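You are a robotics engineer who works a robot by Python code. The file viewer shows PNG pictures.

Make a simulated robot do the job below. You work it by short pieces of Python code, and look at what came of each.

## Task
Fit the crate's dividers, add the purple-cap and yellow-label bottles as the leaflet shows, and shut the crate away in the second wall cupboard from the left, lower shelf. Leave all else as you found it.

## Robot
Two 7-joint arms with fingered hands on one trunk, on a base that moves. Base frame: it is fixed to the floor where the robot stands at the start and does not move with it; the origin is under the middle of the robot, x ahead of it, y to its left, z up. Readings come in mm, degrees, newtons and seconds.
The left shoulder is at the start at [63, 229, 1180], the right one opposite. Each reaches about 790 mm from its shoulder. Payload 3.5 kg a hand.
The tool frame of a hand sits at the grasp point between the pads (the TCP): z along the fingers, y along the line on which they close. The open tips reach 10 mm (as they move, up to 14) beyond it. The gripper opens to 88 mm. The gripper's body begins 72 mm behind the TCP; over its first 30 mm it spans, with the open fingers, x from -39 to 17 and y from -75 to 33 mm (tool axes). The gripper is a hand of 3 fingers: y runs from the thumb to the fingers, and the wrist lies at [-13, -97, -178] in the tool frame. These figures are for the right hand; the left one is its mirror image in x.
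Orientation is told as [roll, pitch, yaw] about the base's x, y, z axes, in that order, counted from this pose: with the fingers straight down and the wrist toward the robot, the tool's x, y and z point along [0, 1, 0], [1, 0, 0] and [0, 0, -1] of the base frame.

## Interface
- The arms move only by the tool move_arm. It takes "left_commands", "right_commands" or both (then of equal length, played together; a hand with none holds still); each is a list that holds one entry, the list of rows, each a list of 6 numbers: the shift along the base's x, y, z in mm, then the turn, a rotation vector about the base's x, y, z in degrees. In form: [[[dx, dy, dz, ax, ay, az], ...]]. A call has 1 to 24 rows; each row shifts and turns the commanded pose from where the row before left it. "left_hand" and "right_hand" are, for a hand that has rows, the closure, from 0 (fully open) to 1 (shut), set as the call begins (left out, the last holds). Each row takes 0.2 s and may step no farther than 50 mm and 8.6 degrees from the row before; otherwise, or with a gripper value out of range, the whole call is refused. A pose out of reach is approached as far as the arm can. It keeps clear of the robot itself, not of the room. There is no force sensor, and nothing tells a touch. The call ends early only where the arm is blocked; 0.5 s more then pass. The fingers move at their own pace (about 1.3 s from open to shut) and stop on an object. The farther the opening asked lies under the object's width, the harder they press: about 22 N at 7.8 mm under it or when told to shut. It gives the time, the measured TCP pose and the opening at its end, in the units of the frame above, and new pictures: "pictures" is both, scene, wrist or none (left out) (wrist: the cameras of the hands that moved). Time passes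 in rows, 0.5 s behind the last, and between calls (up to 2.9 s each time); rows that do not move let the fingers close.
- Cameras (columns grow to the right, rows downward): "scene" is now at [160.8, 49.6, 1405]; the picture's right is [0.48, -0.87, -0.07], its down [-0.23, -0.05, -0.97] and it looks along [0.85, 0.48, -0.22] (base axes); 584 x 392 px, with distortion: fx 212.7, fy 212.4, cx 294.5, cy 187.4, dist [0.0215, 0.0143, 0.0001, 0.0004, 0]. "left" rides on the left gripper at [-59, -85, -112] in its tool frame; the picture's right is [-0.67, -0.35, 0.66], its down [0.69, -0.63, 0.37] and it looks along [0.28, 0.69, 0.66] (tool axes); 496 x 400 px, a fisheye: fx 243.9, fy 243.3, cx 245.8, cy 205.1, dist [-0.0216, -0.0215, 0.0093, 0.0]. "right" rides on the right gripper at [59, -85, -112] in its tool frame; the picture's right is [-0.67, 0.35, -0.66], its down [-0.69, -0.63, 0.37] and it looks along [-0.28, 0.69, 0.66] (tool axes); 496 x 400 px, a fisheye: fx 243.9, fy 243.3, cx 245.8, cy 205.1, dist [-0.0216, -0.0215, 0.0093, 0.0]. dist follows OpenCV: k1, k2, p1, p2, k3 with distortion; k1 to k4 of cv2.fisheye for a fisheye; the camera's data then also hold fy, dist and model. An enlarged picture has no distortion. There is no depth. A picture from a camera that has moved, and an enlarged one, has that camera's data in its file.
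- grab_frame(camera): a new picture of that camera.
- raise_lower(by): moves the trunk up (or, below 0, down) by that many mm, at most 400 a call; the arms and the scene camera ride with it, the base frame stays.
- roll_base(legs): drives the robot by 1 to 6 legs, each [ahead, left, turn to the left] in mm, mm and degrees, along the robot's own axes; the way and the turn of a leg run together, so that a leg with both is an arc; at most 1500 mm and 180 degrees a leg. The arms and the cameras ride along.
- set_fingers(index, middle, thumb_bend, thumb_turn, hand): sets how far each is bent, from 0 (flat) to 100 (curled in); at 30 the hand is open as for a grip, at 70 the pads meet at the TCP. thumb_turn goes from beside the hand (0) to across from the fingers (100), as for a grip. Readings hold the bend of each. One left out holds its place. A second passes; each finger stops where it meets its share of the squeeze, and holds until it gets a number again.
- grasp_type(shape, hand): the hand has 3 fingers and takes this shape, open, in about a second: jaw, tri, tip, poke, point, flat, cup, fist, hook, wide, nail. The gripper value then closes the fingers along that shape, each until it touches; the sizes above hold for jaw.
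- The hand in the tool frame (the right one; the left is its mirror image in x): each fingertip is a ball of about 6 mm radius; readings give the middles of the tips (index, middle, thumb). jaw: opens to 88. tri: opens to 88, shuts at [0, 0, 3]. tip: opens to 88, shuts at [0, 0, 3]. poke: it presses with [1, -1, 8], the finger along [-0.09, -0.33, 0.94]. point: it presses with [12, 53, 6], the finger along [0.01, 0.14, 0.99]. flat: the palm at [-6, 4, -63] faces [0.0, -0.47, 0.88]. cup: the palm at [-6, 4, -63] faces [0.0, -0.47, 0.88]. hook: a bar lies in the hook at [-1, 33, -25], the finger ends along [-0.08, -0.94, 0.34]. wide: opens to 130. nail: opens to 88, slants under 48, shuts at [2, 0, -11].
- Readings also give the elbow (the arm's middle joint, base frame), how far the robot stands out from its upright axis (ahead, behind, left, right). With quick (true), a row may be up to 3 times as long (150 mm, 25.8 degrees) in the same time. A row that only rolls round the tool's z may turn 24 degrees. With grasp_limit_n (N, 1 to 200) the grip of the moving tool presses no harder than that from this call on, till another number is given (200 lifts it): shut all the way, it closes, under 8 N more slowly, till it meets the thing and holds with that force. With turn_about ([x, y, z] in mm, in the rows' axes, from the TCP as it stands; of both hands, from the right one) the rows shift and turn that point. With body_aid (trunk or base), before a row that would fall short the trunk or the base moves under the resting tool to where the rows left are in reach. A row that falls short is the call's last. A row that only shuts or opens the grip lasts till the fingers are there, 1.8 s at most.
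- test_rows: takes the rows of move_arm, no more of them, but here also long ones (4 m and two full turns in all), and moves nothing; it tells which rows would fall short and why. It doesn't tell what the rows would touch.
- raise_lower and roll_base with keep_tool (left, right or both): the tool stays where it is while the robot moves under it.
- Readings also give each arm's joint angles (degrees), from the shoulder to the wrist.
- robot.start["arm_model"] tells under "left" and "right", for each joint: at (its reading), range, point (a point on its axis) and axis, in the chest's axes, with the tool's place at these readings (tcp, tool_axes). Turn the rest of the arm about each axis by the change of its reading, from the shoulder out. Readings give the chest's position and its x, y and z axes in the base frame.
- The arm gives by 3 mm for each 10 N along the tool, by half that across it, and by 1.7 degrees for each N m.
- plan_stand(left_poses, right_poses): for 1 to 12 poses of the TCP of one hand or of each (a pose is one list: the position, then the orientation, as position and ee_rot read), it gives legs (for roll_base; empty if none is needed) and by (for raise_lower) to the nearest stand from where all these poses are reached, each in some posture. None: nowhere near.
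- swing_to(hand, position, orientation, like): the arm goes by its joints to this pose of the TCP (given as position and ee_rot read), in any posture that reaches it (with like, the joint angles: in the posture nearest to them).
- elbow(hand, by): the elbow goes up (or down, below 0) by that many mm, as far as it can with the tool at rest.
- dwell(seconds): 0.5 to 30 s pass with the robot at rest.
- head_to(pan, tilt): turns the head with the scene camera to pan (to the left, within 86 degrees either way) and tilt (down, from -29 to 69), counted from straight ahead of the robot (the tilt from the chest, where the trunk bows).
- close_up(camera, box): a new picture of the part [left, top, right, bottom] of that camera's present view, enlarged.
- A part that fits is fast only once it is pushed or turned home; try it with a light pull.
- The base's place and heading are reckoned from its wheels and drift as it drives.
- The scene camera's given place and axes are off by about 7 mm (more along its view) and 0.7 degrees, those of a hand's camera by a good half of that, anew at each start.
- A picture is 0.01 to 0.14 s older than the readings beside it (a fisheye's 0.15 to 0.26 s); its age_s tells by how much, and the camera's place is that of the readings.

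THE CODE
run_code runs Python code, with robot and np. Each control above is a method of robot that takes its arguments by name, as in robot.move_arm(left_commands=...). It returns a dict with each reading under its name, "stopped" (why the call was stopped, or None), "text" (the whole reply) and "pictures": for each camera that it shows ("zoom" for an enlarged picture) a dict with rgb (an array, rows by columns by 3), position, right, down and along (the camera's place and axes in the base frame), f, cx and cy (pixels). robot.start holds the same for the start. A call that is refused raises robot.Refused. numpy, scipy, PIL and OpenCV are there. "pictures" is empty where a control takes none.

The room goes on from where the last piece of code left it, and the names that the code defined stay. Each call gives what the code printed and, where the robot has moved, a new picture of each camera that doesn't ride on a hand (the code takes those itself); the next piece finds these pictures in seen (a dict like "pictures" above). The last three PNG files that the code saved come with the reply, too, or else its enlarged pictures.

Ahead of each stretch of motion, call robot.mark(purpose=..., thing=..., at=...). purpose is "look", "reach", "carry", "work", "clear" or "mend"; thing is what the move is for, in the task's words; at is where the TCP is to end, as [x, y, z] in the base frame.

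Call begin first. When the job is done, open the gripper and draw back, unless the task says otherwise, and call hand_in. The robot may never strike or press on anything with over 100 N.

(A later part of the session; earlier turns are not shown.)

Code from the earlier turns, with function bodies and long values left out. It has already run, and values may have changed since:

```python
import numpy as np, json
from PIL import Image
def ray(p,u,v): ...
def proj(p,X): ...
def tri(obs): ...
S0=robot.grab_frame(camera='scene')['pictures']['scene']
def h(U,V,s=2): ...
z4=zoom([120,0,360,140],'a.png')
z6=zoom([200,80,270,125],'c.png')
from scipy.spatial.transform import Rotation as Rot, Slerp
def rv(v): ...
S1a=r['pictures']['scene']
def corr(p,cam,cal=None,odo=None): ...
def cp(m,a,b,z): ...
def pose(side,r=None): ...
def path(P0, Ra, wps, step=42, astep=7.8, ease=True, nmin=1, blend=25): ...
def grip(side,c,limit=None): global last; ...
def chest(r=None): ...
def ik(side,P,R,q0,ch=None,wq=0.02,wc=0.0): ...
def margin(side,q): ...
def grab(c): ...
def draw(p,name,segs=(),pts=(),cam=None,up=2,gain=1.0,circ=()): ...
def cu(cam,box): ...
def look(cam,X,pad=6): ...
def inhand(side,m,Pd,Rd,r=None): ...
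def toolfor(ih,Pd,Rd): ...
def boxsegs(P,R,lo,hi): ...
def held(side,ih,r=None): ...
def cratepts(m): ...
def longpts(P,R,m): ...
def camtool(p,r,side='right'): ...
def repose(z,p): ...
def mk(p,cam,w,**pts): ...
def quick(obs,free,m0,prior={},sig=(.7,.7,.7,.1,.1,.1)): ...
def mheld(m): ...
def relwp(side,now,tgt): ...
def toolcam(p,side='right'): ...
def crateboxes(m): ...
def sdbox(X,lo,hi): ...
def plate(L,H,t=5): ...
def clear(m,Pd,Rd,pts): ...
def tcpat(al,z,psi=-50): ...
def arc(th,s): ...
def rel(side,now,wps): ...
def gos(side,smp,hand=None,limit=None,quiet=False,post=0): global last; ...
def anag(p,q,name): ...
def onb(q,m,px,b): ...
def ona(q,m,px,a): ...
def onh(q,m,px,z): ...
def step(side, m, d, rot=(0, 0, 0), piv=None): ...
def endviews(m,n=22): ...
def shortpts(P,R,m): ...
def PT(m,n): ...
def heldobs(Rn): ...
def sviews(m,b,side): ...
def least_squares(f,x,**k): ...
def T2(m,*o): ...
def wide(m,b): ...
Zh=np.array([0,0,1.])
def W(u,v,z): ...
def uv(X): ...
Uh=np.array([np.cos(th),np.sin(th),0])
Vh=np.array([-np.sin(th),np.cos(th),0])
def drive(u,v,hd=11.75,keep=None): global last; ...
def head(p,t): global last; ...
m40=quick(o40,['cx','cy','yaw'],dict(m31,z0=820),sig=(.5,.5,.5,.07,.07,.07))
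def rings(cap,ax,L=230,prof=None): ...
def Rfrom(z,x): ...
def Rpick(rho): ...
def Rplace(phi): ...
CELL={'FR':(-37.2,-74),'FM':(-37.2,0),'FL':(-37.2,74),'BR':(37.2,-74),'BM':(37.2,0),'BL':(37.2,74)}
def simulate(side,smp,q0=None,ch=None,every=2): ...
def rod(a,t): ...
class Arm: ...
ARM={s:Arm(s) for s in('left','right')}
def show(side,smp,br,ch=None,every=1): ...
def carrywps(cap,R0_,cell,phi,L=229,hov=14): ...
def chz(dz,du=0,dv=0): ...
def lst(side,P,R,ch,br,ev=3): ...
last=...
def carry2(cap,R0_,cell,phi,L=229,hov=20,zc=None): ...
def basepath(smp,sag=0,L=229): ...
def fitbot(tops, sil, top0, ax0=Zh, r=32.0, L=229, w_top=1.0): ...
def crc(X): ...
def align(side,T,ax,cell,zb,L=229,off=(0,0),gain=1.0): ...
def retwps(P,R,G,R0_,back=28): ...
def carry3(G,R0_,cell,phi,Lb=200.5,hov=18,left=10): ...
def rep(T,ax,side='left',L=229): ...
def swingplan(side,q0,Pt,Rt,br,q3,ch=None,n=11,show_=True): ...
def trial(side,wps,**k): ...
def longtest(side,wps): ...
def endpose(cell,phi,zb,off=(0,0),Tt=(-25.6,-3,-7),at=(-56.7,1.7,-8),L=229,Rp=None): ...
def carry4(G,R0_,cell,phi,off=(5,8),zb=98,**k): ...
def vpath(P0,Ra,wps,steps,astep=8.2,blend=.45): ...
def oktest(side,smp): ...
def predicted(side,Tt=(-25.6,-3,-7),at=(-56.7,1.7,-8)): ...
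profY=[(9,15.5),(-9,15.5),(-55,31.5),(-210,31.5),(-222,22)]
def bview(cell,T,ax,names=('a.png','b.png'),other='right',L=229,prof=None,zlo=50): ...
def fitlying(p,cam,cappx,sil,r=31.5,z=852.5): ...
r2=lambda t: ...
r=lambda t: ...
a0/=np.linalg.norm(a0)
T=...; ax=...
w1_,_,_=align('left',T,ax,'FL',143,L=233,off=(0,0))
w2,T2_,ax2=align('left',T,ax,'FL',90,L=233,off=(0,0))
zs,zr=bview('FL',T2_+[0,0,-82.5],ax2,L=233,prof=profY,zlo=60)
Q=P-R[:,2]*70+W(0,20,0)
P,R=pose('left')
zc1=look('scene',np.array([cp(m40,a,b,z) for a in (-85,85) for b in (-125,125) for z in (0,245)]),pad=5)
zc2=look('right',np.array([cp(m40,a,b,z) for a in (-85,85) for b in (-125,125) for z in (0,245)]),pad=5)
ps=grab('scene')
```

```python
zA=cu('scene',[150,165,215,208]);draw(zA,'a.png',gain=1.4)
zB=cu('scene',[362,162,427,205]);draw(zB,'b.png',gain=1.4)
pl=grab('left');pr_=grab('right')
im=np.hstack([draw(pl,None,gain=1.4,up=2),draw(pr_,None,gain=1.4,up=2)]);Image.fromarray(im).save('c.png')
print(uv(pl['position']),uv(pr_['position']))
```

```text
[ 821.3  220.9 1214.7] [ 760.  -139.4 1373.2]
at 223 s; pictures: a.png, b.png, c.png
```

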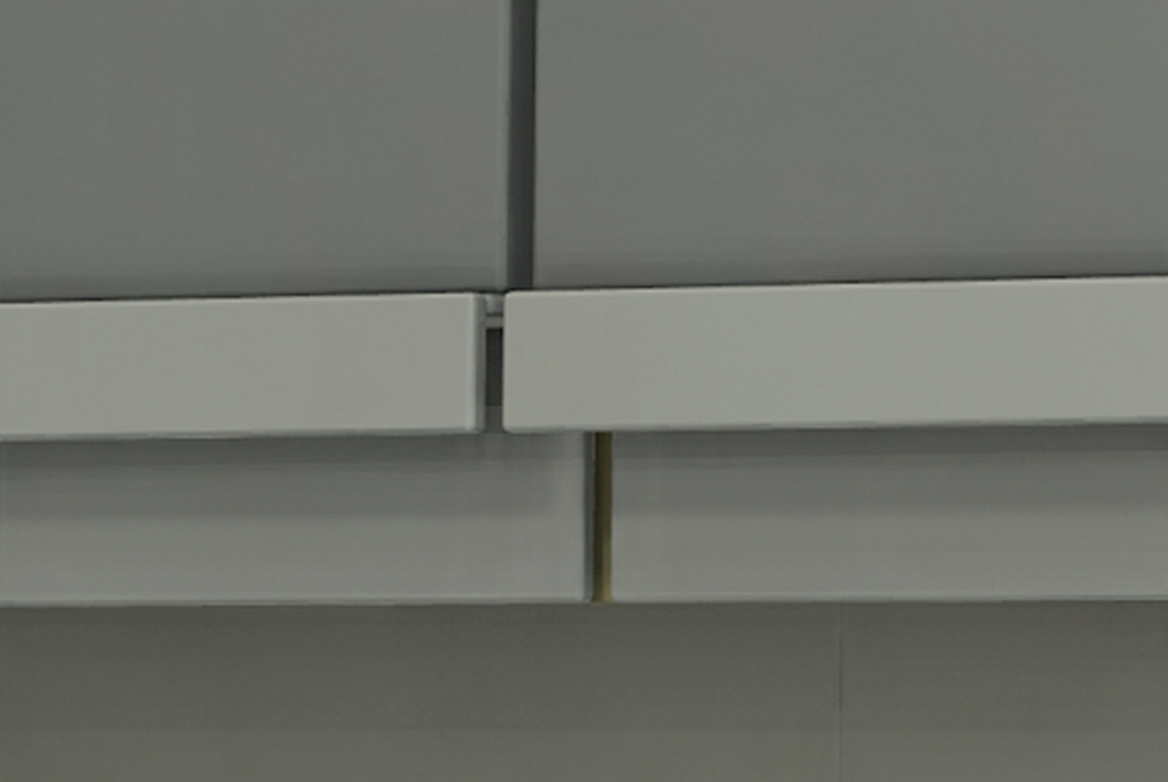

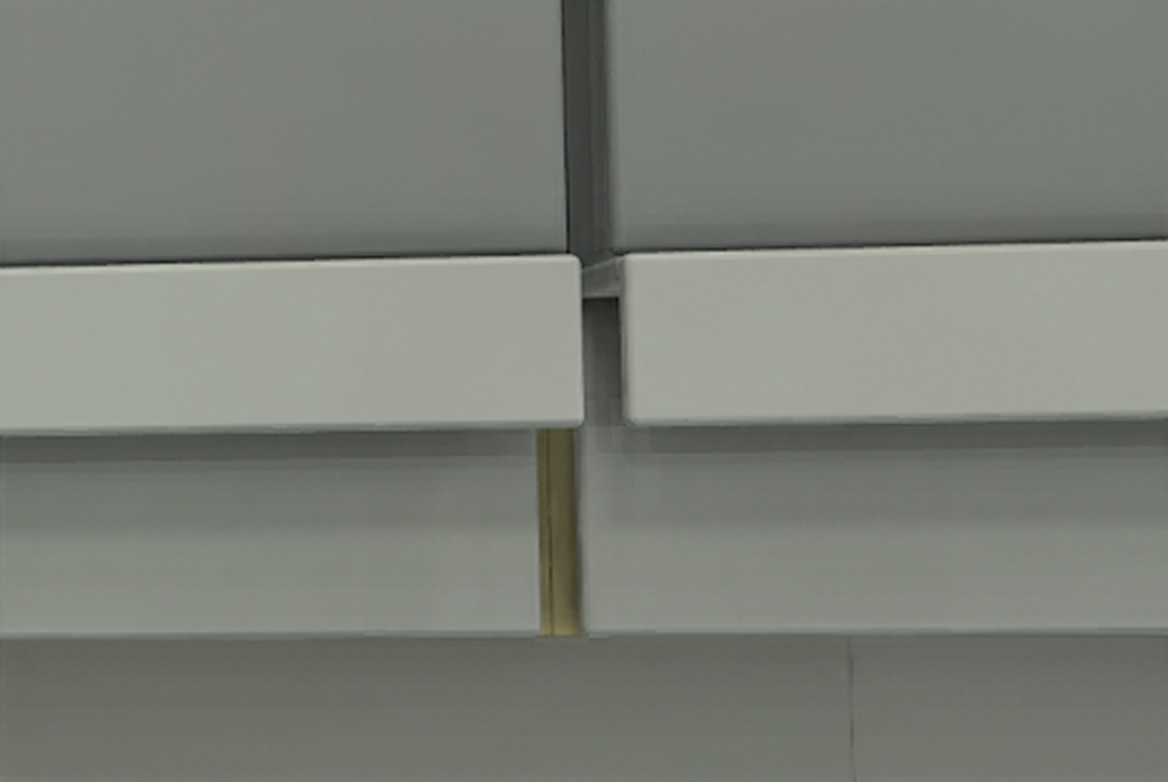

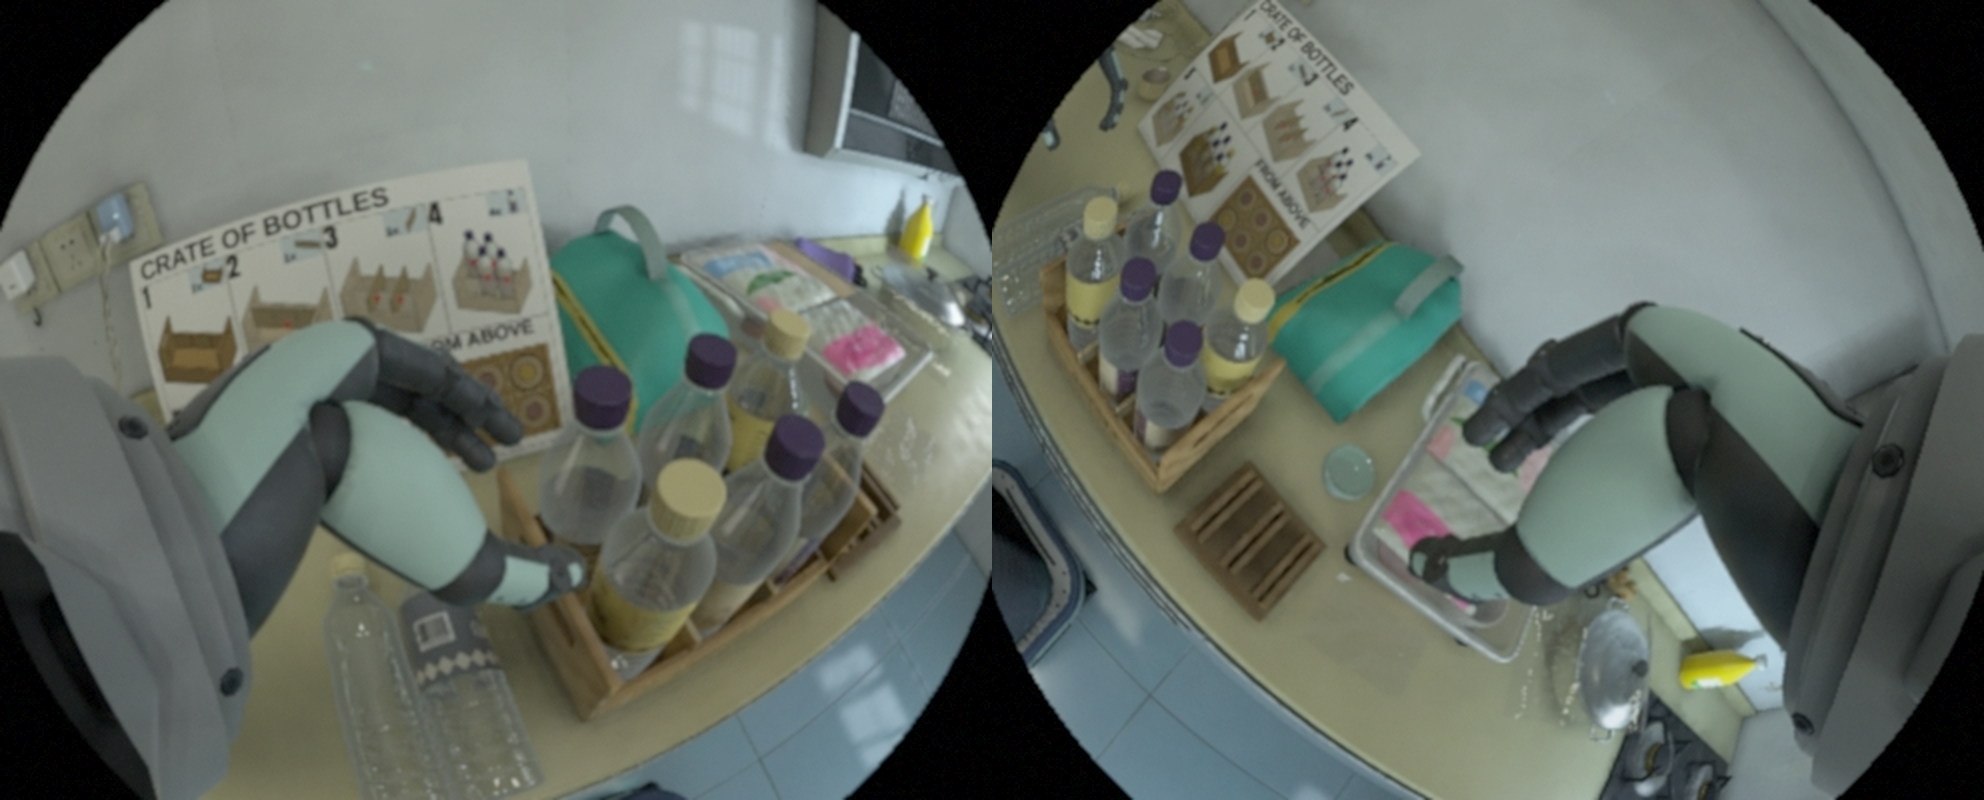

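```python
X=np.array([W(1010,515,1550),W(1010,60,1550)])
cands=[]
for k,v_ in list(globals().items()):
    items=[(k,v_)] if isinstance(v_,dict) and 'rgb' in v_ else ([(k+'.'+str(a),b) for a,b in v_.items() if isinstance(b,dict) and 'rgb' in b] if isinstance(v_,dict) else [])
    for n,p in items:
        try:
            d=(X-p['position'])@np.array(p['along']);px=proj(p,X);H_,W_=p['rgb'].shape[:2]
            vis=[(d[i]>0 and 0<px[i,0]<W_ and 0<px[i,1]<H_) for i in range(2)]
            if any(vis): print(n,p['rgb'].shape,uv(p['position']).round(0),round(p['f']),vis,px.round(0).tolist())
        except Exception as e: pass
for n,p in robot.start['pictures'].items(): print('start',n,uv(p['position']).round(0),proj(p,X).round(0).tolist())
def onu(p,U,V,u,cam='scene'):
    o,d=ray(corr(p,cam),*h(U,V));return uv(o+d*(u-o@Uh)/(d@Uh))
for u_ in (990,1010,1030):
    print(u_,'L top',onu(zA,504,292,u_).round(1),'L bot',onu(zA,504,432,u_).round(1),'R top',onu(zB,581,255,u_).round(1),'R bot',onu(zB,583,427,u_).round(1))
```

```text
seen.scene (392, 584, 3) [ 605.  166. 1538.] 213 [np.True_, np.True_] [[177.0, 192.0], [401.0, 189.0]]
S0 (392, 584, 3) [ 168.   16. 1405.] 213 [np.True_, np.True_] [[237.0, 107.0], [349.0, 92.0]]
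L0 (400, 496, 3) [ 317.  320. 1528.] 244 [np.True_, np.True_] [[77.0, 138.0], [174.0, 4.0]]
z4 (391, 584, 3) [ 168.   16. 1405.] 526 [np.True_, np.True_] [[282.0, 280.0], [557.0, 245.0]]
z5 (391, 584, 3) [ 168.   16. 1405.] 643 [np.False_, np.True_] [[-188.0, 328.0], [148.0, 285.0]]
z6 (391, 584, 3) [ 168.   16. 1405.] 1785 [np.True_, np.False_] [[312.0, 229.0], [1244.0, 111.0]]
S1a (392, 584, 3) [ 591.   83. 1405.] 213 [np.True_, np.True_] [[233.0, 84.0], [466.0, 14.0]]
L1 (400, 496, 3) [ 660.  417. 1529.] 244 [np.True_, np.False_] [[106.0, 76.0], [323.0, -96.0]]
L4 (400, 496, 3) [ 660.  416. 1529.] 244 [np.True_, np.False_] [[106.0, 77.0], [323.0, -96.0]]
ps (392, 584, 3) [ 605.  166. 1538.] 213 [np.True_, np.True_] [[177.0, 192.0], [401.0, 189.0]]
zA (391, 584, 3) [ 605.  166. 1538.] 1939 [np.True_, np.False_] [[237.0, 248.0], [2272.0, 215.0]]
zB (391, 584, 3) [ 605.  166. 1538.] 1942 [np.False_, np.True_] [[-1683.0, 276.0], [357.0, 242.0]]
start scene [ 168.   16. 1405.] [[237.0, 107.0], [349.0, 92.0]]
start right [ 394.   -8. 1432.] [[173.0, -125.0], [317.0, -46.0]]
start left [ 317.  320. 1528.] [[77.0, 138.0], [174.0, 4.0]]
990 L top [ 990.   496.9 1570.6] L bot [ 990.   496.6 1554.6] R top [ 990.    79.9 1570.9] R bot [ 990.    80.1 1555. ]
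1010 L top [1010.   514.  1572.3] L bot [1010.   513.7 1555.4] R top [1010.    75.3 1572.5] R bot [1010.    75.5 1555.8]
1030 L top [1030.   531.1 1573.9] L bot [1030.   530.8 1556.1] R top [1030.    70.7 1574.1] R bot [1030.    70.9 1556.6]
at 223 s; pictures: none, as the robot has not moved
```

```python
def crop(p,c,w=24,s=16,gain=1.4):
    x0,y0=int(c[0]-w),int(max(c[1]-w,0));im=p['rgb'][y0:y0+2*w,x0:x0+2*w]
    im=np.array(Image.fromarray(im).resize((im.shape[1]*s,im.shape[0]*s),Image.BICUBIC));print('origin',x0,y0,'scale',s)
    return (255*(im/255.)**(1/gain)).astype(np.uint8)
a=crop(S1a,(233,84),20,14);b=crop(S1a,(455,20),20,14)
Image.fromarray(np.hstack([a,b])).save('a.png')
draw(z6,'b.png',gain=1.4)
draw(S1a,'c.png',gain=1.4,cam='scene',segs=[(W(1010,514,1572.4),W(1010,75.4,1572.4)),(W(1010,514,1555.6),W(1010,75.4,1555.6))])
```

```text
origin 213 64 scale 14
origin 435 0 scale 14
at 223 s; pictures: a.png, b.png, c.png
```

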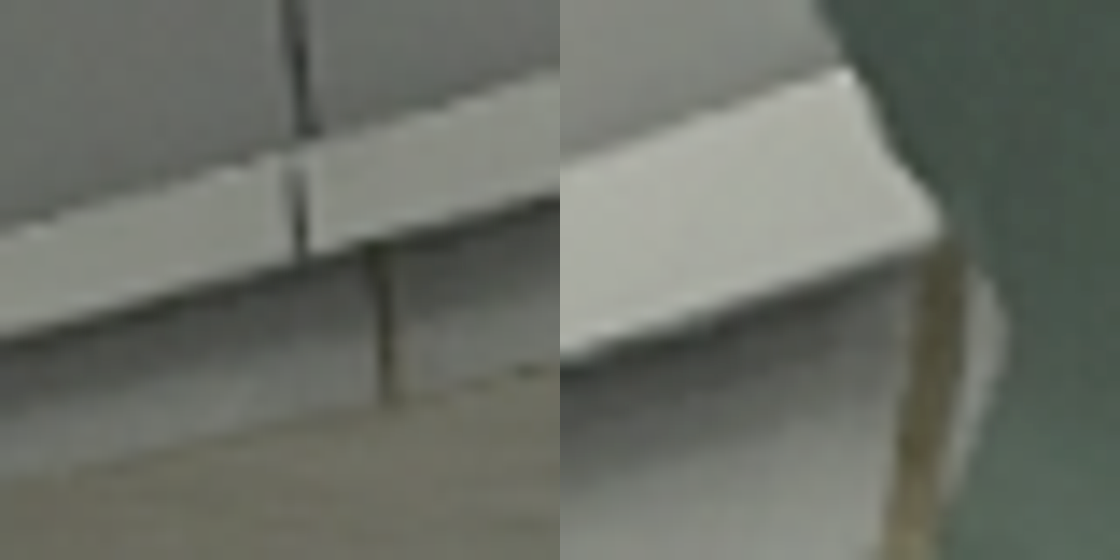

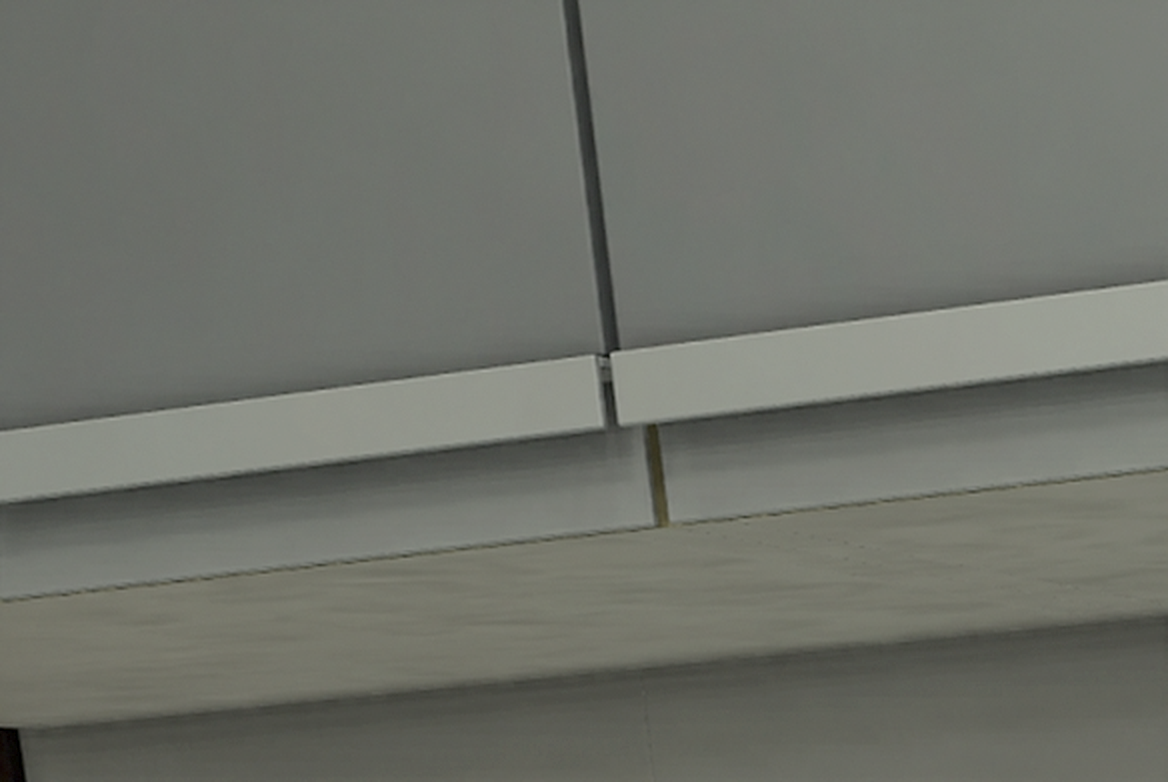

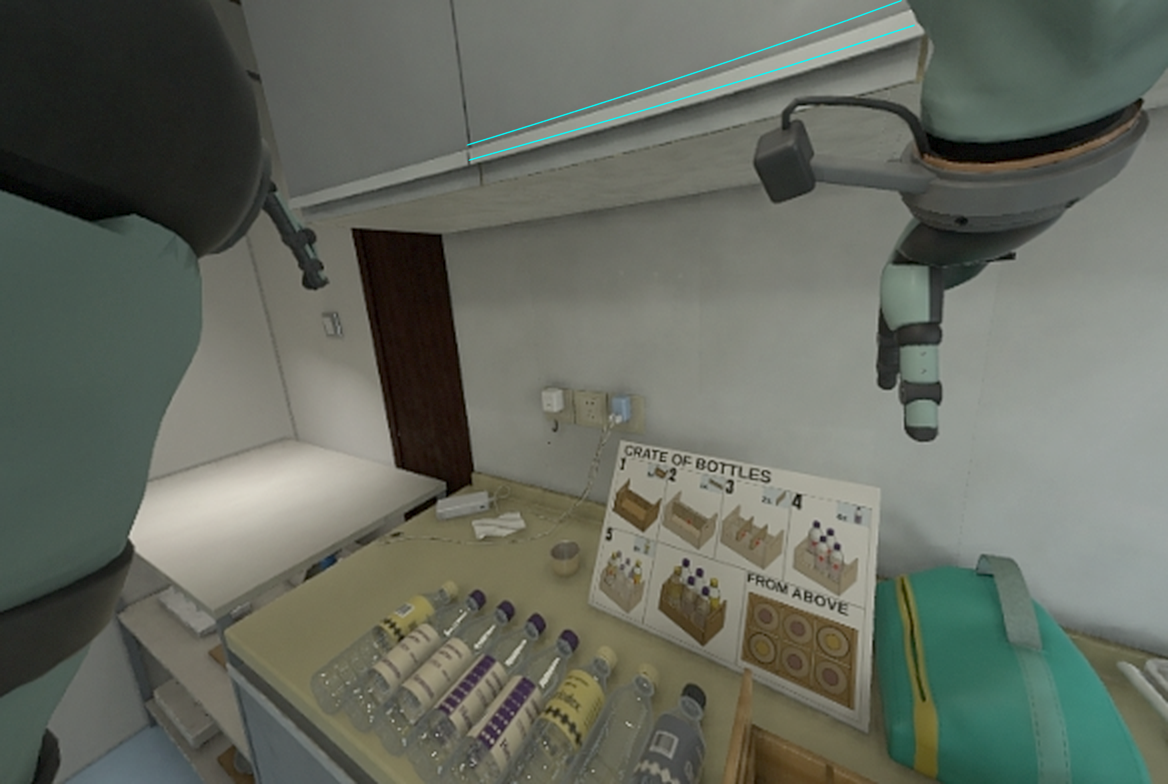

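```python
cS=lambda p:corr(p,'scene')
for n,a,b,c in (('L top',(233.9,74.2),(612,352),(504,292)),('L bot',(234.3,81.9),(620,424),(504,432)),('seam bot',(240.2,92.6),(662,525),(600,602))):
    X,e=tri([(cS(S1a),*a),(cS(zA),*h(*c))]);X2,e2=tri([(cS(z6),*h(*b)),(cS(zA),*h(*c))])
    print(n,uv(X).round(1),e,'| with z6',uv(X2).round(1),e2)
def line_uz(obs):
    # horizontal edge parallel to v: intersect in the u-z plane
    A=[];b=[]
    for p,px in obs:
        o,d=ray(p,*px);o=uv(o);d=uv(d);n=np.array([-d[2],d[0]]);n/=np.linalg.norm(n);A.append(n);b.append(n@o[[0,2]])
    return np.linalg.lstsq(np.array(A),np.array(b),rcond=None)[0].round(1)
print('R top',line_uz([(cS(S1a),(444.5,7.9)),(cS(zB),h(400,258))]),'R bot',line_uz([(cS(S1a),(444.5,21.8)),(cS(zB),h(400,430))]))
print('R under',line_uz([(cS(S1a),h(900,86)),(cS(zB),h(400,636))]))
for u_ in (1030,1040,1050):
    print(u_,'L top',onu(zA,504,292,u_).round(1),'R top',onu(zB,581,255,u_).round(1),'R bot',onu(zB,583,427,u_).round(1))
    for du in (10,20,30,40): print('    +',du,'door L',onu(zA,535,280,u_+du)[1].round(1),'R',onu(zB,567,245,u_+du)[1].round(1),'| strip L',onu(zA,612,600,u_+du).round(1),'R',onu(zB,540,635,u_+du).round(1))
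```

```text
L top [1025.9  528.  1573.4] [0.3, 0.3] | with z6 [1034.2  535.1 1574.7] [0.6, 0.6]
L bot [1024.6  527.5 1555.5] [1.1, 1.1] | with z6 [1034.1  534.9 1557. ] [0.9, 0.9]
seam bot [1046.   531.6 1533.8] [1.7, 1.7] | with z6 [1057.7  540.  1535. ] [0.8, 0.8]
R top [1034.1 1574.6] R bot [1033.1 1556.7]
R under [1061.6 1535.2]
1030 L top [1030.   531.1 1573.9] R top [1030.    70.7 1574.1] R bot [1030.    70.9 1556.6]
    + 10 door L 535.0 R 69.7 | strip L [1040.   522.9 1534.8] R [1040.    73.2 1535.4]
    + 20 door L 543.4 R 67.4 | strip L [1050.   531.1 1534.7] R [1050.    71.  1535.4]
    + 30 door L 551.9 R 65.2 | strip L [1060.   539.3 1534.6] R [1060.    68.8 1535.3]
    + 40 door L 560.3 R 62.9 | strip L [1070.   547.4 1534.5] R [1070.    66.6 1535.2]
1040 L top [1040.   539.6 1574.7] R top [1040.    68.4 1574.9] R bot [1040.    68.6 1557. ]
    + 10 door L 543.4 R 67.4 | strip L [1050.   531.1 1534.7] R [1050.    71.  1535.4]
    + 20 door L 551.9 R 65.2 | strip L [1060.   539.3 1534.6] R [1060.    68.8 1535.3]
    + 30 door L 560.3 R 62.9 | strip L [1070.   547.4 1534.5] R [1070.    66.6 1535.2]
    + 40 door L 568.8 R 60.6 | strip L [1080.   555.6 1534.3] R [1080.    64.4 1535.1]
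1050 L top [1050.   548.2 1575.5] R top [1050.    66.1 1575.8] R bot [1050.    66.3 1557.4]
    + 10 door L 551.9 R 65.2 | strip L [1060.   539.3 1534.6] R [1060.    68.8 1535.3]
    + 20 door L 560.3 R 62.9 | strip L [1070.   547.4 1534.5] R [1070.    66.6 1535.2]
    + 30 door L 568.8 R 60.6 | strip L [1080.   555.6 1534.3] R [1080.    64.4 1535.1]
    + 40 door L 577.2 R 58.3 | strip L [1090.   563.8 1534.2] R [1090.    62.2 1535. ]
at 223 s; pictures: none, as the robot has not moved
```

```python
ims=[]
for box in ([160,0,200,95],[160,90,200,185],[373,0,413,95],[375,90,415,185]):
    z=cu('scene',box);im=z['rgb'];ims.append(im);print(im.shape)
Hh=min(i.shape[0] for i in ims)
im=np.hstack([i[:Hh,max(i.shape[1]//2-90,0):i.shape[1]//2+90] for i in ims]);im=(255*(im/255.)**(1/1.5)).astype(np.uint8)
Image.fromarray(im).resize((im.shape[1]*2,im.shape[0]*2),Image.LANCZOS).save('a.png')
draw(z4,'b.png',gain=1.4);draw(S0,'c.png',gain=1.3)
print(last['trunk travel left (down, up)'],last['stands out'])
```

```text
(391, 584, 3)
(391, 584, 3)
(391, 584, 3)
(391, 584, 3)
[-325.0, 130.0] [468.0, 258.0, 512.0, 588.0]
at 223 s; pictures: a.png, b.png, c.png
```

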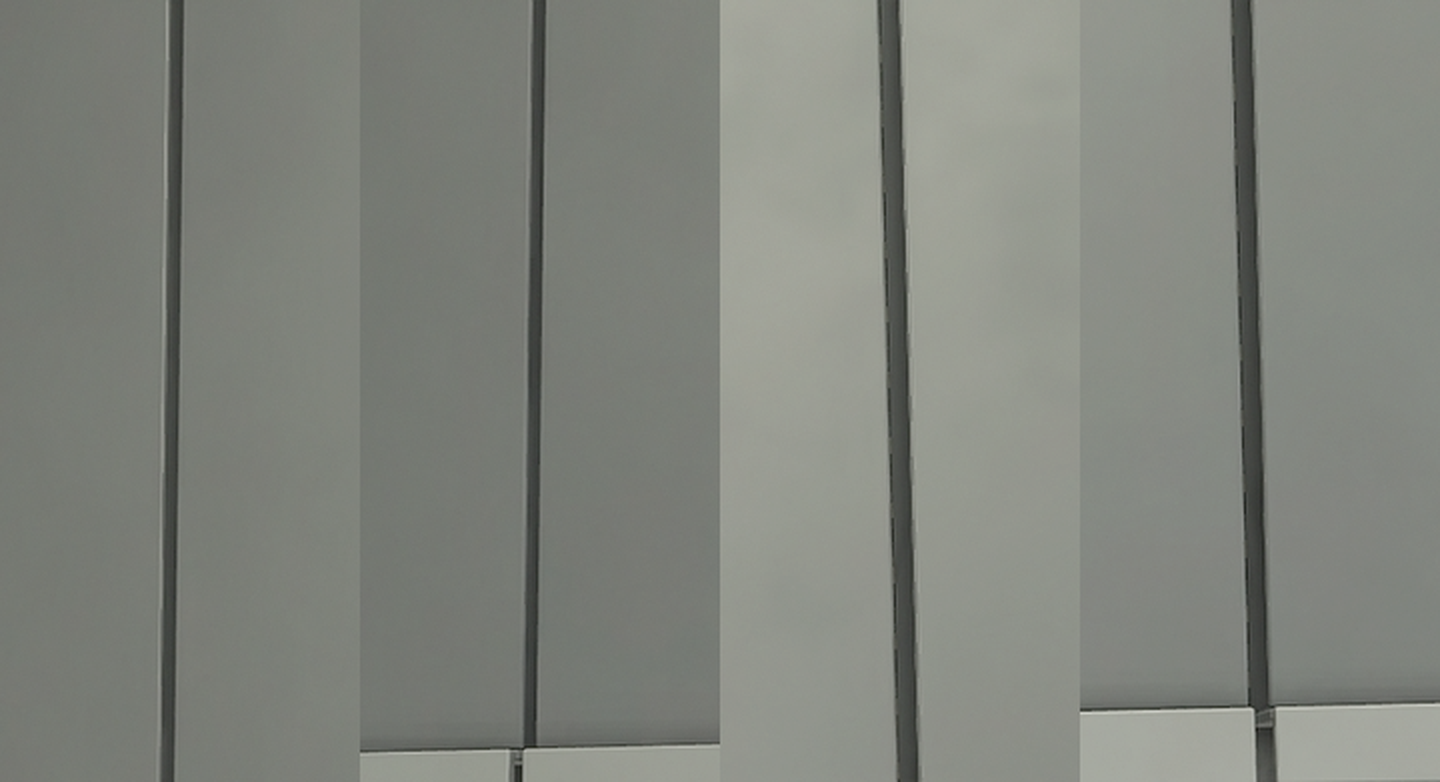

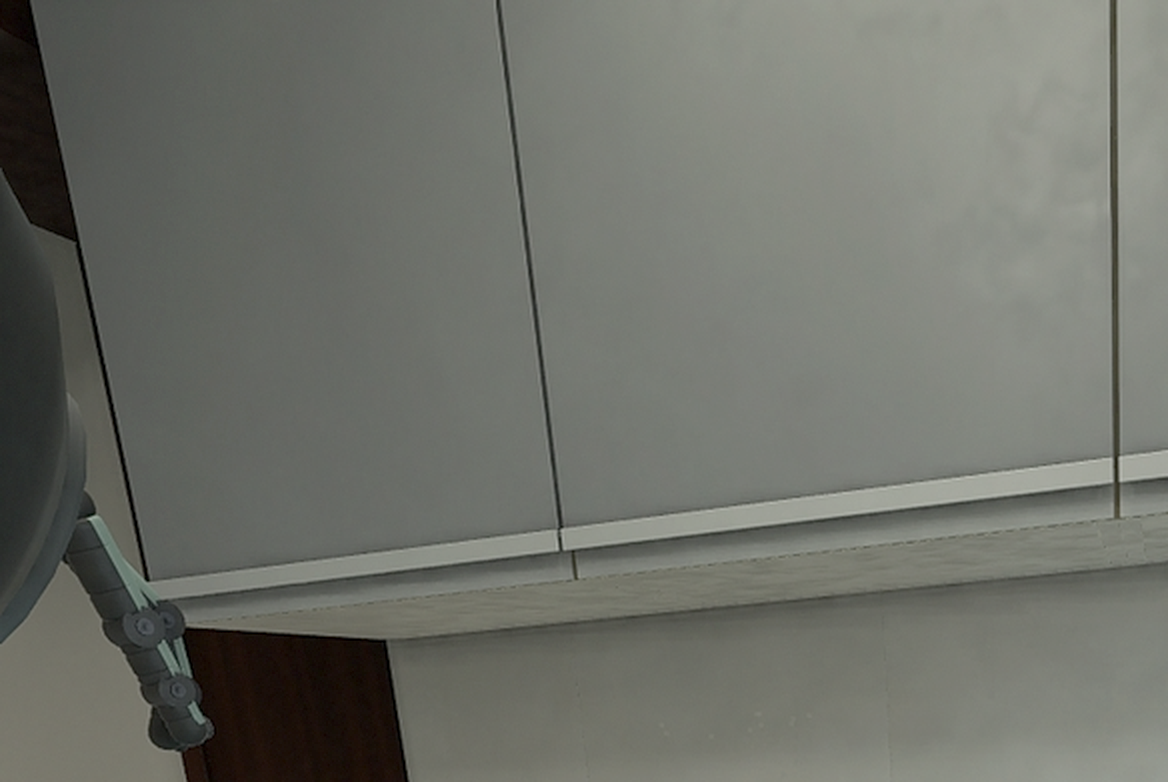

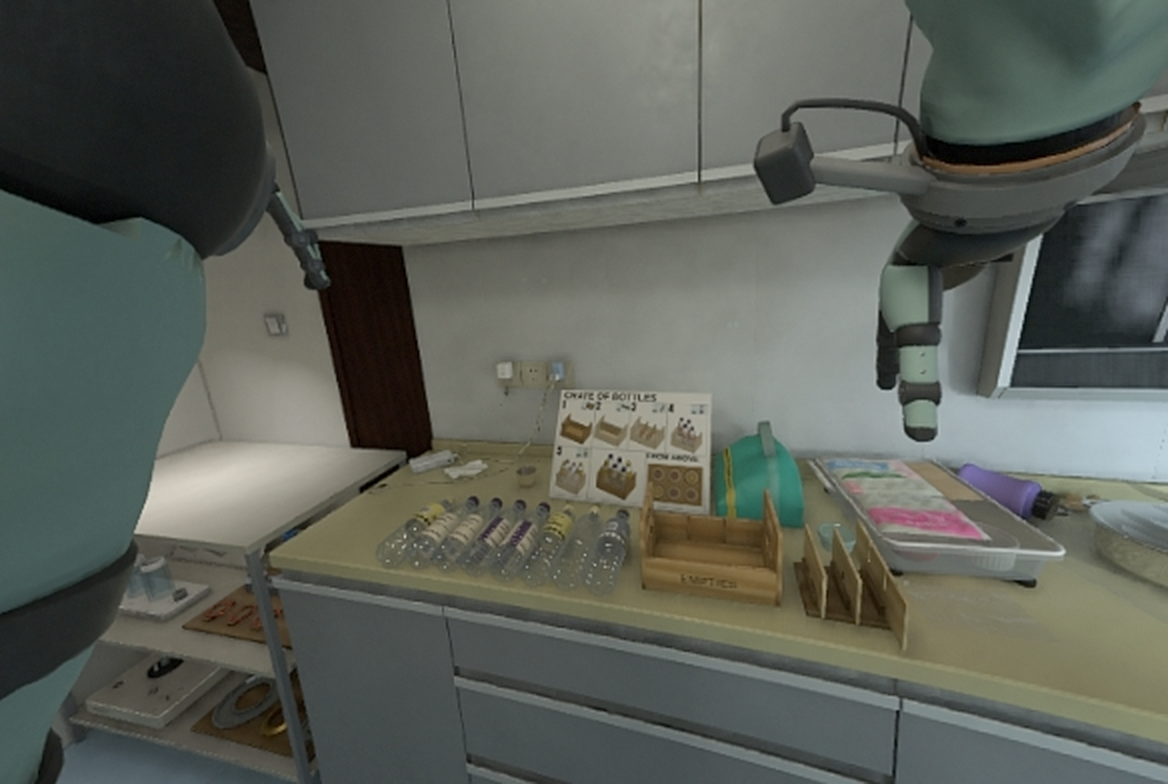

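```python
def Rhook(tau,yaw=0):
    t=np.radians(tau);z=Uh*np.sin(t)+Zh*np.cos(t);return rv([0,0,yaw])@Rfrom(z,-Vh)
def doorpose(ang,hinge,tau,tip,vt=302,ut=1045,zt=1564,lag=0):
    # ang>0 opens; hinge 'L' or 'R'
    Hg=W(1047,534 if hinge=='L' else 70,0);s=-1 if hinge=='L' else 1
    D=rv([0,0,s*ang]);X=Hg+D@(W(ut,vt,zt)-Hg);R=Rhook(tau,s*max(ang-lag,0))
    return X-R@np.array(tip,float),R
print(uv(doorpose(90,'L',30,(0,0,0))[0]),uv(doorpose(90,'R',30,(0,0,0))[0]))
P,R=pose('left')
for tau,tip in ((28,(2,49.5,2.5)),(76,(2,33,-10))):
    print('tau',tau)
    p0,R0=doorpose(0,'L',tau,tip)
    smp=path(P,R,[(W(900,330,1250),Slerp([0,1],Rot.from_matrix([R,R0]))(.5).as_matrix()),(p0+W(-30,0,-130),R0),(p0,R0)])
    q=simulate('left',smp,every=5)
    for hg in 'LR':
        print(hg);simulate('left',[doorpose(a,hg,tau,tip) for a in range(0,101,5)],q0=q,every=4)
```

```text
4.  150.] m 0 e 32.7 elb [ 602.  321. 1574.]
12 [ 824.  460. 1585.] [ 170.   29.  130.  113.   12. -164.  147.] m 0 e 45.1 elb [ 602.  369. 1579.]
13 [ 819.  479. 1585.] [ 170.   42.  137.  102.    2. -164.  144.] m 0 e 52.4 elb [ 599.  436. 1573.]
14 [ 815.  499. 1585.] [ 170.   54.  145.   92.   -9. -164.  145.] m 0 e 53.6 elb [ 595.  495. 1555.]
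15 [ 813.  520. 1585.] [ 170.   60.  147.   86.  -13. -164.  150.] m 0 e 51.4 elb [ 592.  519. 1543.]
16 [ 812.  540. 1585.] [ 170.   63.  147.   81.  -15. -164.  156.] m 0 e 50.4 elb [ 589.  534. 1535.]
17 [ 814.  561. 1585.] [ 170.   66.  147.   77.  -15. -164.  161.] m 0 e 51.9 elb [ 587.  546. 1527.]
18 [ 817.  581. 1585.] [ 170.   68.  147.   74.  -16. -164.  166.] m 0 e 56.3 elb [ 585.  557. 1520.]
19 [ 822.  601. 1585.] [ 170.   70.  147.   72.  -15. -164.  171.] m 0 e 63.9 elb [ 583.  566. 1513.]
20 [ 829.  620. 1585.] [ 170.   72.  147.   71.  -15. -164.  172.] m 0 e 74.7 elb [ 581.  573. 1508.]
R
0 [1000.  304. 1585.] [ 85. -23.  32. 113.   2. -70. 172.] m 0 e 5.9 elb [ 774.  205. 1206.]
1 [ 980.  299. 1585.] [ 83. -23.  28. 116.  -2. -70. 172.] m 0 e 15.6 elb [ 772.  207. 1197.]
2 [ 960.  292. 1585.] [ 81. -23.  23. 118.  -6. -70. 172.] m 0 e 25.0 elb [ 770.  208. 1188.]
3 [ 941.  284. 1585.] [ 79. -23.  18. 121. -12. -71. 172.] m 0 e 34.1 elb [ 768.  208. 1181.]
4 [ 923.  274. 1585.] [ 78. -23.  13. 122. -17. -72. 172.] m 0 e 42.8 elb [ 766.  208. 1176.]
5 [ 906.  262. 1585.] [ 76. -23.   9. 123. -23. -72. 172.] m 0 e 51.4 elb [ 764.  208. 1171.]
6 [ 889.  249. 1585.] [ 76. -23.   4. 124. -29. -74. 172.] m 0 e 59.6 elb [ 762.  207. 1168.]
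7 [ 874.  235. 1585.] [ 75. -23.  -1. 124. -35. -75. 172.] m 0 e 67.6 elb [ 760.  205. 1166.]
8 [ 861.  219. 1585.] [ 75. -23.  -5. 123. -41. -77. 172.] m 0 e 75.5 elb [ 759.  204. 1166.]
9 [ 848.  202. 1585.] [ 76. -23.  -9. 122. -46. -78. 172.] m 0 e 83.0 elb [ 758.  202. 1167.]
10 [ 838.  185. 1585.] [ 76. -23. -13. 120. -52. -80. 172.] m 0 e 90.4 elb [ 757.  200. 1169.]
11 [ 828.  166. 1585.] [ 77. -23. -16. 117. -57. -82. 172.] m 0 e 97.5 elb [ 756.  198. 1172.]
12 [ 821.  146. 1585.] [ 78. -23. -19. 114. -62. -84. 172.] m 0 e 104.3 elb [ 756.  195. 1176.]
13 [ 815.  126. 1585.] [ 79. -23. -21. 110. -67. -86. 172.] m 0 e 110.9 elb [ 756.  193. 1181.]
14 [ 811.  106. 1585.] [ 81. -23. -23. 106. -71. -88. 172.] m 0 e 117.0 elb [ 756.  190. 1187.]
15 [ 809.   85. 1585.] [ 83. -23. -24. 101. -75. -90. 172.] m 0 e 122.9 elb [ 756.  188. 1193.]
16 [ 808.   64. 1585.] [ 85. -23. -26.  95. -79. -92. 172.] m 0 e 128.3 elb [ 756.  185. 1201.]
17 [ 810.   44. 1585.] [ 87. -23. -27.  90. -82. -94. 172.] m 0 e 133.5 elb [ 756.  182. 1208.]
18 [ 813.   23. 1585.] [ 89. -23. -27.  84. -85. -96. 172.] m 0 e 138.3 elb [ 756.  179. 1217.]
19 [ 818.    3. 1585.] [ 91. -23. -27.  78. -88. -98. 172.] m 0 e 142.9 elb [ 755.  176. 1226.]
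20 [ 825.  -17. 1585.] [ 93. -22. -28.  72. -90. -99. 172.] m 0 e 147.3 elb [ 756.  176. 1236.]
tau 76
0 [ 904.  203. 1096.] [ 82.  69. -84. 135.  48. -53. 145.] m 9 e 0.0 elb [ 744.  598. 1294.]
5 [ 902.  271. 1179.] [ 41.  78. -33. 144.  57. -58. 161.] m 0 e 0.9 elb [ 650.  660. 1222.]
6 [ 901.  284. 1195.] [ 26.  57.  -9. 144.  70. -79. 154.] m 0 e 3.1 elb [ 644.  627. 1114.]
7 [ 901.  298. 1211.] [ 24.  50.  -1. 144.  76. -87. 157.] m 0 e 7.6 elb [ 645.  606. 1084.]
8 [ 901.  312. 1228.] [ 24.  56.   1. 144.  76. -83. 165.] m 0 e 11.8 elb [ 637.  626. 1107.]
9 [ 901.  325. 1245.] [ 24.  58.   4. 144.  78. -82. 172.] m 0 e 15.0 elb [ 634.  634. 1118.]
10 [ 908.  328. 1265.] [  31.   23.   16.  144.   86. -120.  172.] m 0 e 18.1 elb [ 694.  492. 1025.]
11 [ 920.  326. 1287.] [  53.  -18.   33.  144.   82. -164.  172.] m 0 e 18.7 elb [ 740.  270. 1070.]
12 [ 932.  323. 1309.] [  59.  -23.   33.  144.   68. -162.  172.] m 0 e 10.7 elb [ 744.  240. 1097.]
13 [ 943.  320. 1331.] [  61.  -23.   29.  143.   54. -152.  172.] m 0 e 10.0 elb [ 747.  237. 1104.]
14 [ 955.  318. 1353.] [  64.  -23.   28.  139.   43. -145.  172.] m 0 e 15.6 elb [ 753.  232. 1118.]
15 [ 967.  315. 1376.] [  69.  -23.   29.  135.   34. -138.  172.] m 0 e 23.8 elb [ 760.  226. 1135.]
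16 [ 979.  312. 1398.] [  75.  -23.   32.  130.   27. -134.  172.] m 0 e 33.4 elb [ 768.  220. 1160.]
17 [ 991.  310. 1420.] [  84.  -23.   38.  123.   20. -132.  172.] m 0 e 43.4 elb [ 775.  210. 1197.]
18 [1003.  307. 1442.] [ 103.  -23.   56.  113.    9. -134.  172.] m 0 e 51.1 elb [ 771.  190. 1276.]
19 [1014.  305. 1466.] [ 128.  -23.   81.  101.  -17. -122.  172.] m 0 e 48.8 elb [ 730.  166. 1368.]
20 [1024.  304. 1501.] [165. -23. 133. 102. -64. -66. 150.] m 0 e 0.3 elb [ 609.  136. 1451.]
23 [1047.  304. 1598.] [159. -12. 120.  77. -71. -75. 169.] m 3 e 0.0 elb [ 645.  180. 1483.]
L
0 [1047.  304. 1598.] [158. -13. 119.  77. -69. -77. 170.] m 2 e 0.0 elb [ 648.  179. 1480.]
4 [ 968.  318. 1598.] [ 166.   -9.  119.   93.  -49. -102.  152.] m 4 e 0.0 elb [ 611.  189. 1508.]
8 [ 899.  358. 1598.] [ 170.    4.  117.   96.  -36. -133.  149.] m 0 e 0.0 elb [ 597.  246. 1550.]
11 [ 858.  402. 1598.] [ 170.   18.  118.   89.  -18. -164.  163.] m 0 e 2.5 elb [ 598.  315. 1574.]
12 [ 848.  419. 1598.] [ 170.   23.  120.   85.  -21. -164.  160.] m 0 e 16.5 elb [ 599.  341. 1578.]
13 [ 838.  437. 1598.] [ 170.   29.  124.   80.  -25. -164.  157.] m 0 e 28.6 elb [ 599.  375. 1580.]
14 [ 831.  456. 1598.] [ 170.   39.  132.   71.  -31. -164.  158.] m 0 e 37.8 elb [ 599.  422. 1576.]
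15 [ 825.  475. 1598.] [ 170.   52.  147.   57.  -43. -164.  164.] m 0 e 40.1 elb [ 597.  484. 1559.]
16 [ 820.  494. 1598.] [ 170.   55.  147.   57.  -44. -164.  162.] m 0 e 44.7 elb [ 595.  496. 1554.]
17 [ 818.  514. 1598.] [ 170.   57.  147.   56.  -45. -164.  159.] m 0 e 53.4 elb [ 594.  507. 1549.]
18 [ 817.  534. 1598.] [ 170.   59.  147.   55.  -46. -164.  157.] m 0 e 64.8 elb [ 592.  518. 1544.]
19 [ 818.  554. 1598.] [ 170.   61.  147.   55.  -47. -164.  155.] m 0 e 78.1 elb [ 590.  527. 1539.]
20 [ 821.  574. 1598.] [ 170.   63.  147.   54.  -47. -164.  154.] m 0 e 92.9 elb [ 589.  536. 1534.]
R
0 [1047.  304. 1598.] [158. -13. 119.  77. -69. -77. 170.] m 2 e 0.0 elb [ 648.  179. 1480.]
2 [1006.  300. 1598.] [170. -16. 131.  85. -88. -64. 172.] m 0 e 9.7 elb [ 593.  158. 1486.]
3 [ 986.  296. 1598.] [170. -22. 127.  90. -85. -66. 172.] m 0 e 20.0 elb [ 588.  139. 1465.]
4 [ 967.  290. 1598.] [170. -23. 124.  91. -84. -69. 172.] m 0 e 34.6 elb [ 586.  136. 1461.]
5 [ 948.  282. 1598.] [170. -23. 121.  91. -84. -73. 172.] m 0 e 54.3 elb [ 585.  136. 1461.]
6 [ 930.  273. 1598.] [170. -23. 119.  90. -84. -76. 172.] m 0 e 75.5 elb [ 584.  136. 1462.]
7 [ 913.  262. 1598.] [170. -23. 117.  89. -84. -80. 172.] m 0 e 97.2 elb [ 583.  136. 1463.]
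8 [ 896.  249. 1598.] [170. -23. 115.  88. -84. -84. 172.] m 0 e 119.1 elb [ 583.  137. 1463.]
9 [ 881.  235. 1598.] [170. -23. 112.  86. -85. -87. 172.] m 0 e 141.0 elb [ 582.  137. 1464.]
10 [ 868.  220. 1598.] [170. -23. 110.  84. -85. -90. 172.] m 0 e 162.9 elb [ 581.  137. 1465.]
11 [ 855.  204. 1598.] [170. -23. 109.  81. -86. -93. 172.] m 0 e 184.5 elb [ 580.  137. 1465.]
12 [ 844.  187. 1598.] [170. -23. 107.  78. -88. -96. 172.] m 0 e 205.8 elb [ 579.  137. 1465.]
13 [ 835.  169. 1598.] [170. -23. 105.  74. -89. -98. 172.] m 0 e 226.6 elb [ 579.  137. 1466.]
14 [ 827.  150. 1598.] [ 170.  -23.  104.   70.  -91. -101.  172.] m 0 e 246.6 elb [ 578.  137. 1466.]
15 [ 821.  130. 1598.] [ 170.  -23.  103.   64.  -94. -103.  172.] m 0 e 265.7 elb [ 578.  137. 1466.]
16 [ 817.  110. 1598.] [ 170.  -23.  102.   58.  -98. -105.  172.] m 0 e 283.6 elb [ 577.  137. 1466.]
17 [ 814.   90. 1598.] [ 170.  -23.  102.   50. -103. -107.  172.] m 0 e 300.1 elb [ 577.  137. 1466.]
18 [ 813.   70. 1598.] [ 100.  -23.  -16.   76.  -88. -123.  172.] m 0 e 220.5 elb [ 752.  169. 1266.]
19 [ 814.   49. 1598.] [ 101.  -20.  -19.   70.  -91. -127.  172.] m 0 e 225.7 elb [ 760.  177. 1275.]
20 [ 817.   29. 1598.] [ 104.  -14.  -26.   62.  -90. -134.  172.] m 0 e 229.1 elb [ 773.  194. 1295.]
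at 223 s; pictures: none, as the robot has not moved
```

```python
def best(side,P,R,ch=None,tag=''):
    s=tag
    for br in (-1,1):
        so=ARM[side].sols(P,R,ch or chest(),br);so=[r_ for r_ in so if -100<=r_[0][2]*(1 if side=='left' else -1)<=30] or []
        if not so: s+=f' | br{br} none';continue
        b=max(so,key=lambda r_:r_[1]);s+=f' | br{br} m{b[1]:.0f} q{b[0].round(0).astype(int).tolist()} e{uv(b[2]).round(0).astype(int).tolist()}'
    print(s)
for side in ('left','right'):
  for tau,tip in ((28,(2,49.5,2.5)),(76,(2,33,-10))):
    print(side,'tau',tau)
    for hg,a in (('L',0),('L',45),('L',95),('R',45),('R',95)):
        best(side,*doorpose(a,hg,tau,tip),tag=f'{hg}{a}')
```

```text
left tau 28
L0 | br-1 m32 q[76, 12, 0, 112, 12, -85, -140] e[829, 369, 1197] | br1 m22 q[76, 4, 6, 112, 142, 82, -16] e[823, 330, 1189]
L45 | br-1 m20 q[21, 94, 30, 124, 91, -13, -143] e[566, 681, 1299] | br1 m20 q[21, 94, 30, 124, -95, 13, 31] e[566, 681, 1299]
L95 | br-1 m10 q[112, 105, -96, 65, -92, -127, 162] e[577, 661, 1375] | br1 m55 q[50, 81, 12, 63, -33, 109, -71] e[646, 663, 1275]
R45 | br-1 m19 q[96, 1, -30, 101, -10, -145, -110] e[817, 270, 1279] | br1 m19 q[96, 1, -30, 101, 54, 145, -46] e[817, 270, 1279]
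R95 | br-1 none | br1 none
left tau 76
L0 | br-1 m51 q[119, 51, -48, 77, 96, -113, -98] e[762, 477, 1448] | br1 m34 q[135, 58, -78, 77, -130, 92, 24] e[711, 490, 1496]
L45 | br-1 m23 q[96, 70, -6, 93, 141, -119, -123] e[721, 593, 1378] | br1 m51 q[97, 75, -12, 93, -110, 111, -21] e[702, 605, 1384]
L95 | br-1 none | br1 none
R45 | br-1 m1 q[126, -22, 30, 68, -15, -163, -96] e[719, 158, 1373] | br1 m1 q[126, -22, 30, 68, 18, 163, -63] e[719, 158, 1373]
R95 | br-1 none | br1 none
right tau 28
L0 | br-1 m14 q[107, -9, -30, 59, -11, -86, -96] e[783, 81, 1317] | br1 m14 q[107, -9, -30, 59, 119, 86, 34] e[783, 81, 1317]
L45 | br-1 none | br1 none
L95 | br-1 none | br1 none
R45 | br-1 m21 q[83, -1, -12, 123, 35, -90, -123] e[819, 4, 1219] | br1 m6 q[82, -12, -6, 123, 158, 91, -9] e[795, 50, 1199]
R95 | br-1 m29 q[78, 8, 36, 115, 125, -102, -139] e[831, -68, 1204] | br1 m30 q[63, 59, 0, 114, -41, 40, -34] e[745, -306, 1234]
right tau 76
L0 | br-1 none | br1 none
L45 | br-1 none | br1 none
L95 | br-1 none | br1 none
R45 | br-1 m50 q[120, 31, -30, 87, 106, -108, -103] e[784, -90, 1446] | br1 m21 q[120, 31, -30, 87, -143, 108, 8] e[784, -90, 1446]
R95 | br-1 m5 q[-38, 142, 90, 72, -152, -96, 167] e[635, -267, 1464] | br1 m60 q[103, 63, -24, 84, -70, 102, -45] e[747, -264, 1397]
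at 223 s; pictures: none, as the robot has not moved
```

```python
def simq(side,smp,q0,ch=None):
    q=np.array(q0,float);Q=[q];E=[]
    for P_,R_ in smp:
        q,e=ik(side,P_,R_,q,ch,wq=0.05,wc=1.5);Q.append(q);E.append(e)
    Q=np.array(Q);return Q,np.array(E)
tipof={15:(2,57,0),28:(2,49.5,2.5),42:(2,38,3),58:(2,27,3.5)}
for tau in (15,28,42,58):
  for vt in (302,):
    for br in (-1,1):
      for q3 in (-40,0):
        p0,R0=doorpose(0,'L',tau,tipof[tau],vt=vt)
        so=ARM['left'].sols(p0,R0,chest(),br)
        if not so: continue
        q0=min(so,key=lambda r_:abs(r_[0][2]-q3))[0]
        s=f'tau{tau} br{br} q0{q0.round(0).astype(int).tolist()}'
        for lag in (0,20):
            Q,E=simq('left',[doorpose(a,'L',tau,tipof[tau],vt=vt,lag=lag) for a in range(0,96,5)],q0)
            s+=f' | lag{lag} e{E.max():.0f} m{min(margin("left",q) for q in Q):.0f} dq{np.abs(np.diff(Q,axis=0)).max():.0f}'
        Q,E=simq('left',[doorpose(a,'R',tau,tipof[tau],vt=vt,lag=20) for a in range(0,96,5)],q0)
        s+=f' | R ok to {5*int(np.argmax(E>2)) if (E>2).any() else 95}'
        print(s)
```

```text
tau15 br-1 q0[85, 55, -42, 114, 8, -82, -82] | lag0 e0 m10 dq13 | lag20 e0 m3 dq18 | R ok to 95
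tau15 br-1 q0[68, 8, 0, 113, -3, -61, -146] | lag0 e0 m0 dq15 | lag20 e0 m3 dq12 | R ok to 95
tau15 br1 q0[85, 55, -42, 114, 141, 82, 51] | lag0 e63 m0 dq20 | lag20 e83 m0 dq56 | R ok to 95
tau15 br1 q0[68, 8, 0, 113, 144, 61, 1] | lag0 e63 m0 dq45 | lag20 e65 m0 dq25 | R ok to 95
tau28 br-1 q0[92, 57, -42, 113, 31, -90, -85] | lag0 e18 m0 dq41 | lag20 e0 m4 dq16 | R ok to 85
tau28 br-1 q0[76, 12, 0, 112, 12, -85, -140] | lag0 e18 m0 dq15 | lag20 e0 m6 dq11 | R ok to 85
tau28 br1 q0[92, 57, -42, 113, 158, 90, 42] | lag0 e109 m0 dq28 | lag20 e84 m0 dq22 | R ok to 60
tau28 br1 q0[76, 12, 0, 112, 143, 85, -9] | lag0 e109 m0 dq13 | lag20 e84 m0 dq10 | R ok to 85
tau42 br-1 q0[99, 57, -42, 108, 52, -96, -89] | lag0 e46 m0 dq21 | lag20 e11 m0 dq17 | R ok to 70
tau42 br-1 q0[84, 16, 0, 107, 28, -106, -130] | lag0 e46 m0 dq10 | lag20 e11 m0 dq16 | R ok to 75
tau42 br1 q0[89, 43, -24, 108, 161, 103, 14] | lag0 e135 m0 dq14 | lag20 e106 m0 dq10 | R ok to 55
tau42 br1 q0[84, 16, 0, 107, 141, 106, -17] | lag0 e135 m0 dq14 | lag20 e106 m0 dq8 | R ok to 75
tau58 br-1 q0[106, 55, -42, 99, 74, -106, -91] | lag0 e78 m0 dq10 | lag20 e39 m0 dq14 | R ok to 70
tau58 br-1 q0[93, 19, 0, 98, 49, -129, -116] | lag0 e78 m0 dq12 | lag20 e92 m0 dq39 | R ok to 60
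tau58 br1 q0[113, 60, -54, 99, -163, 98, 31] | lag0 e5 m0 dq23 | lag20 e0 m1 dq16 | R ok to 70
tau58 br1 q0[93, 19, 0, 98, 136, 129, -29] | lag0 e156 m0 dq84 | lag20 e132 m0 dq9 | R ok to 45
at 223 s; pictures: none, as the robot has not moved
```

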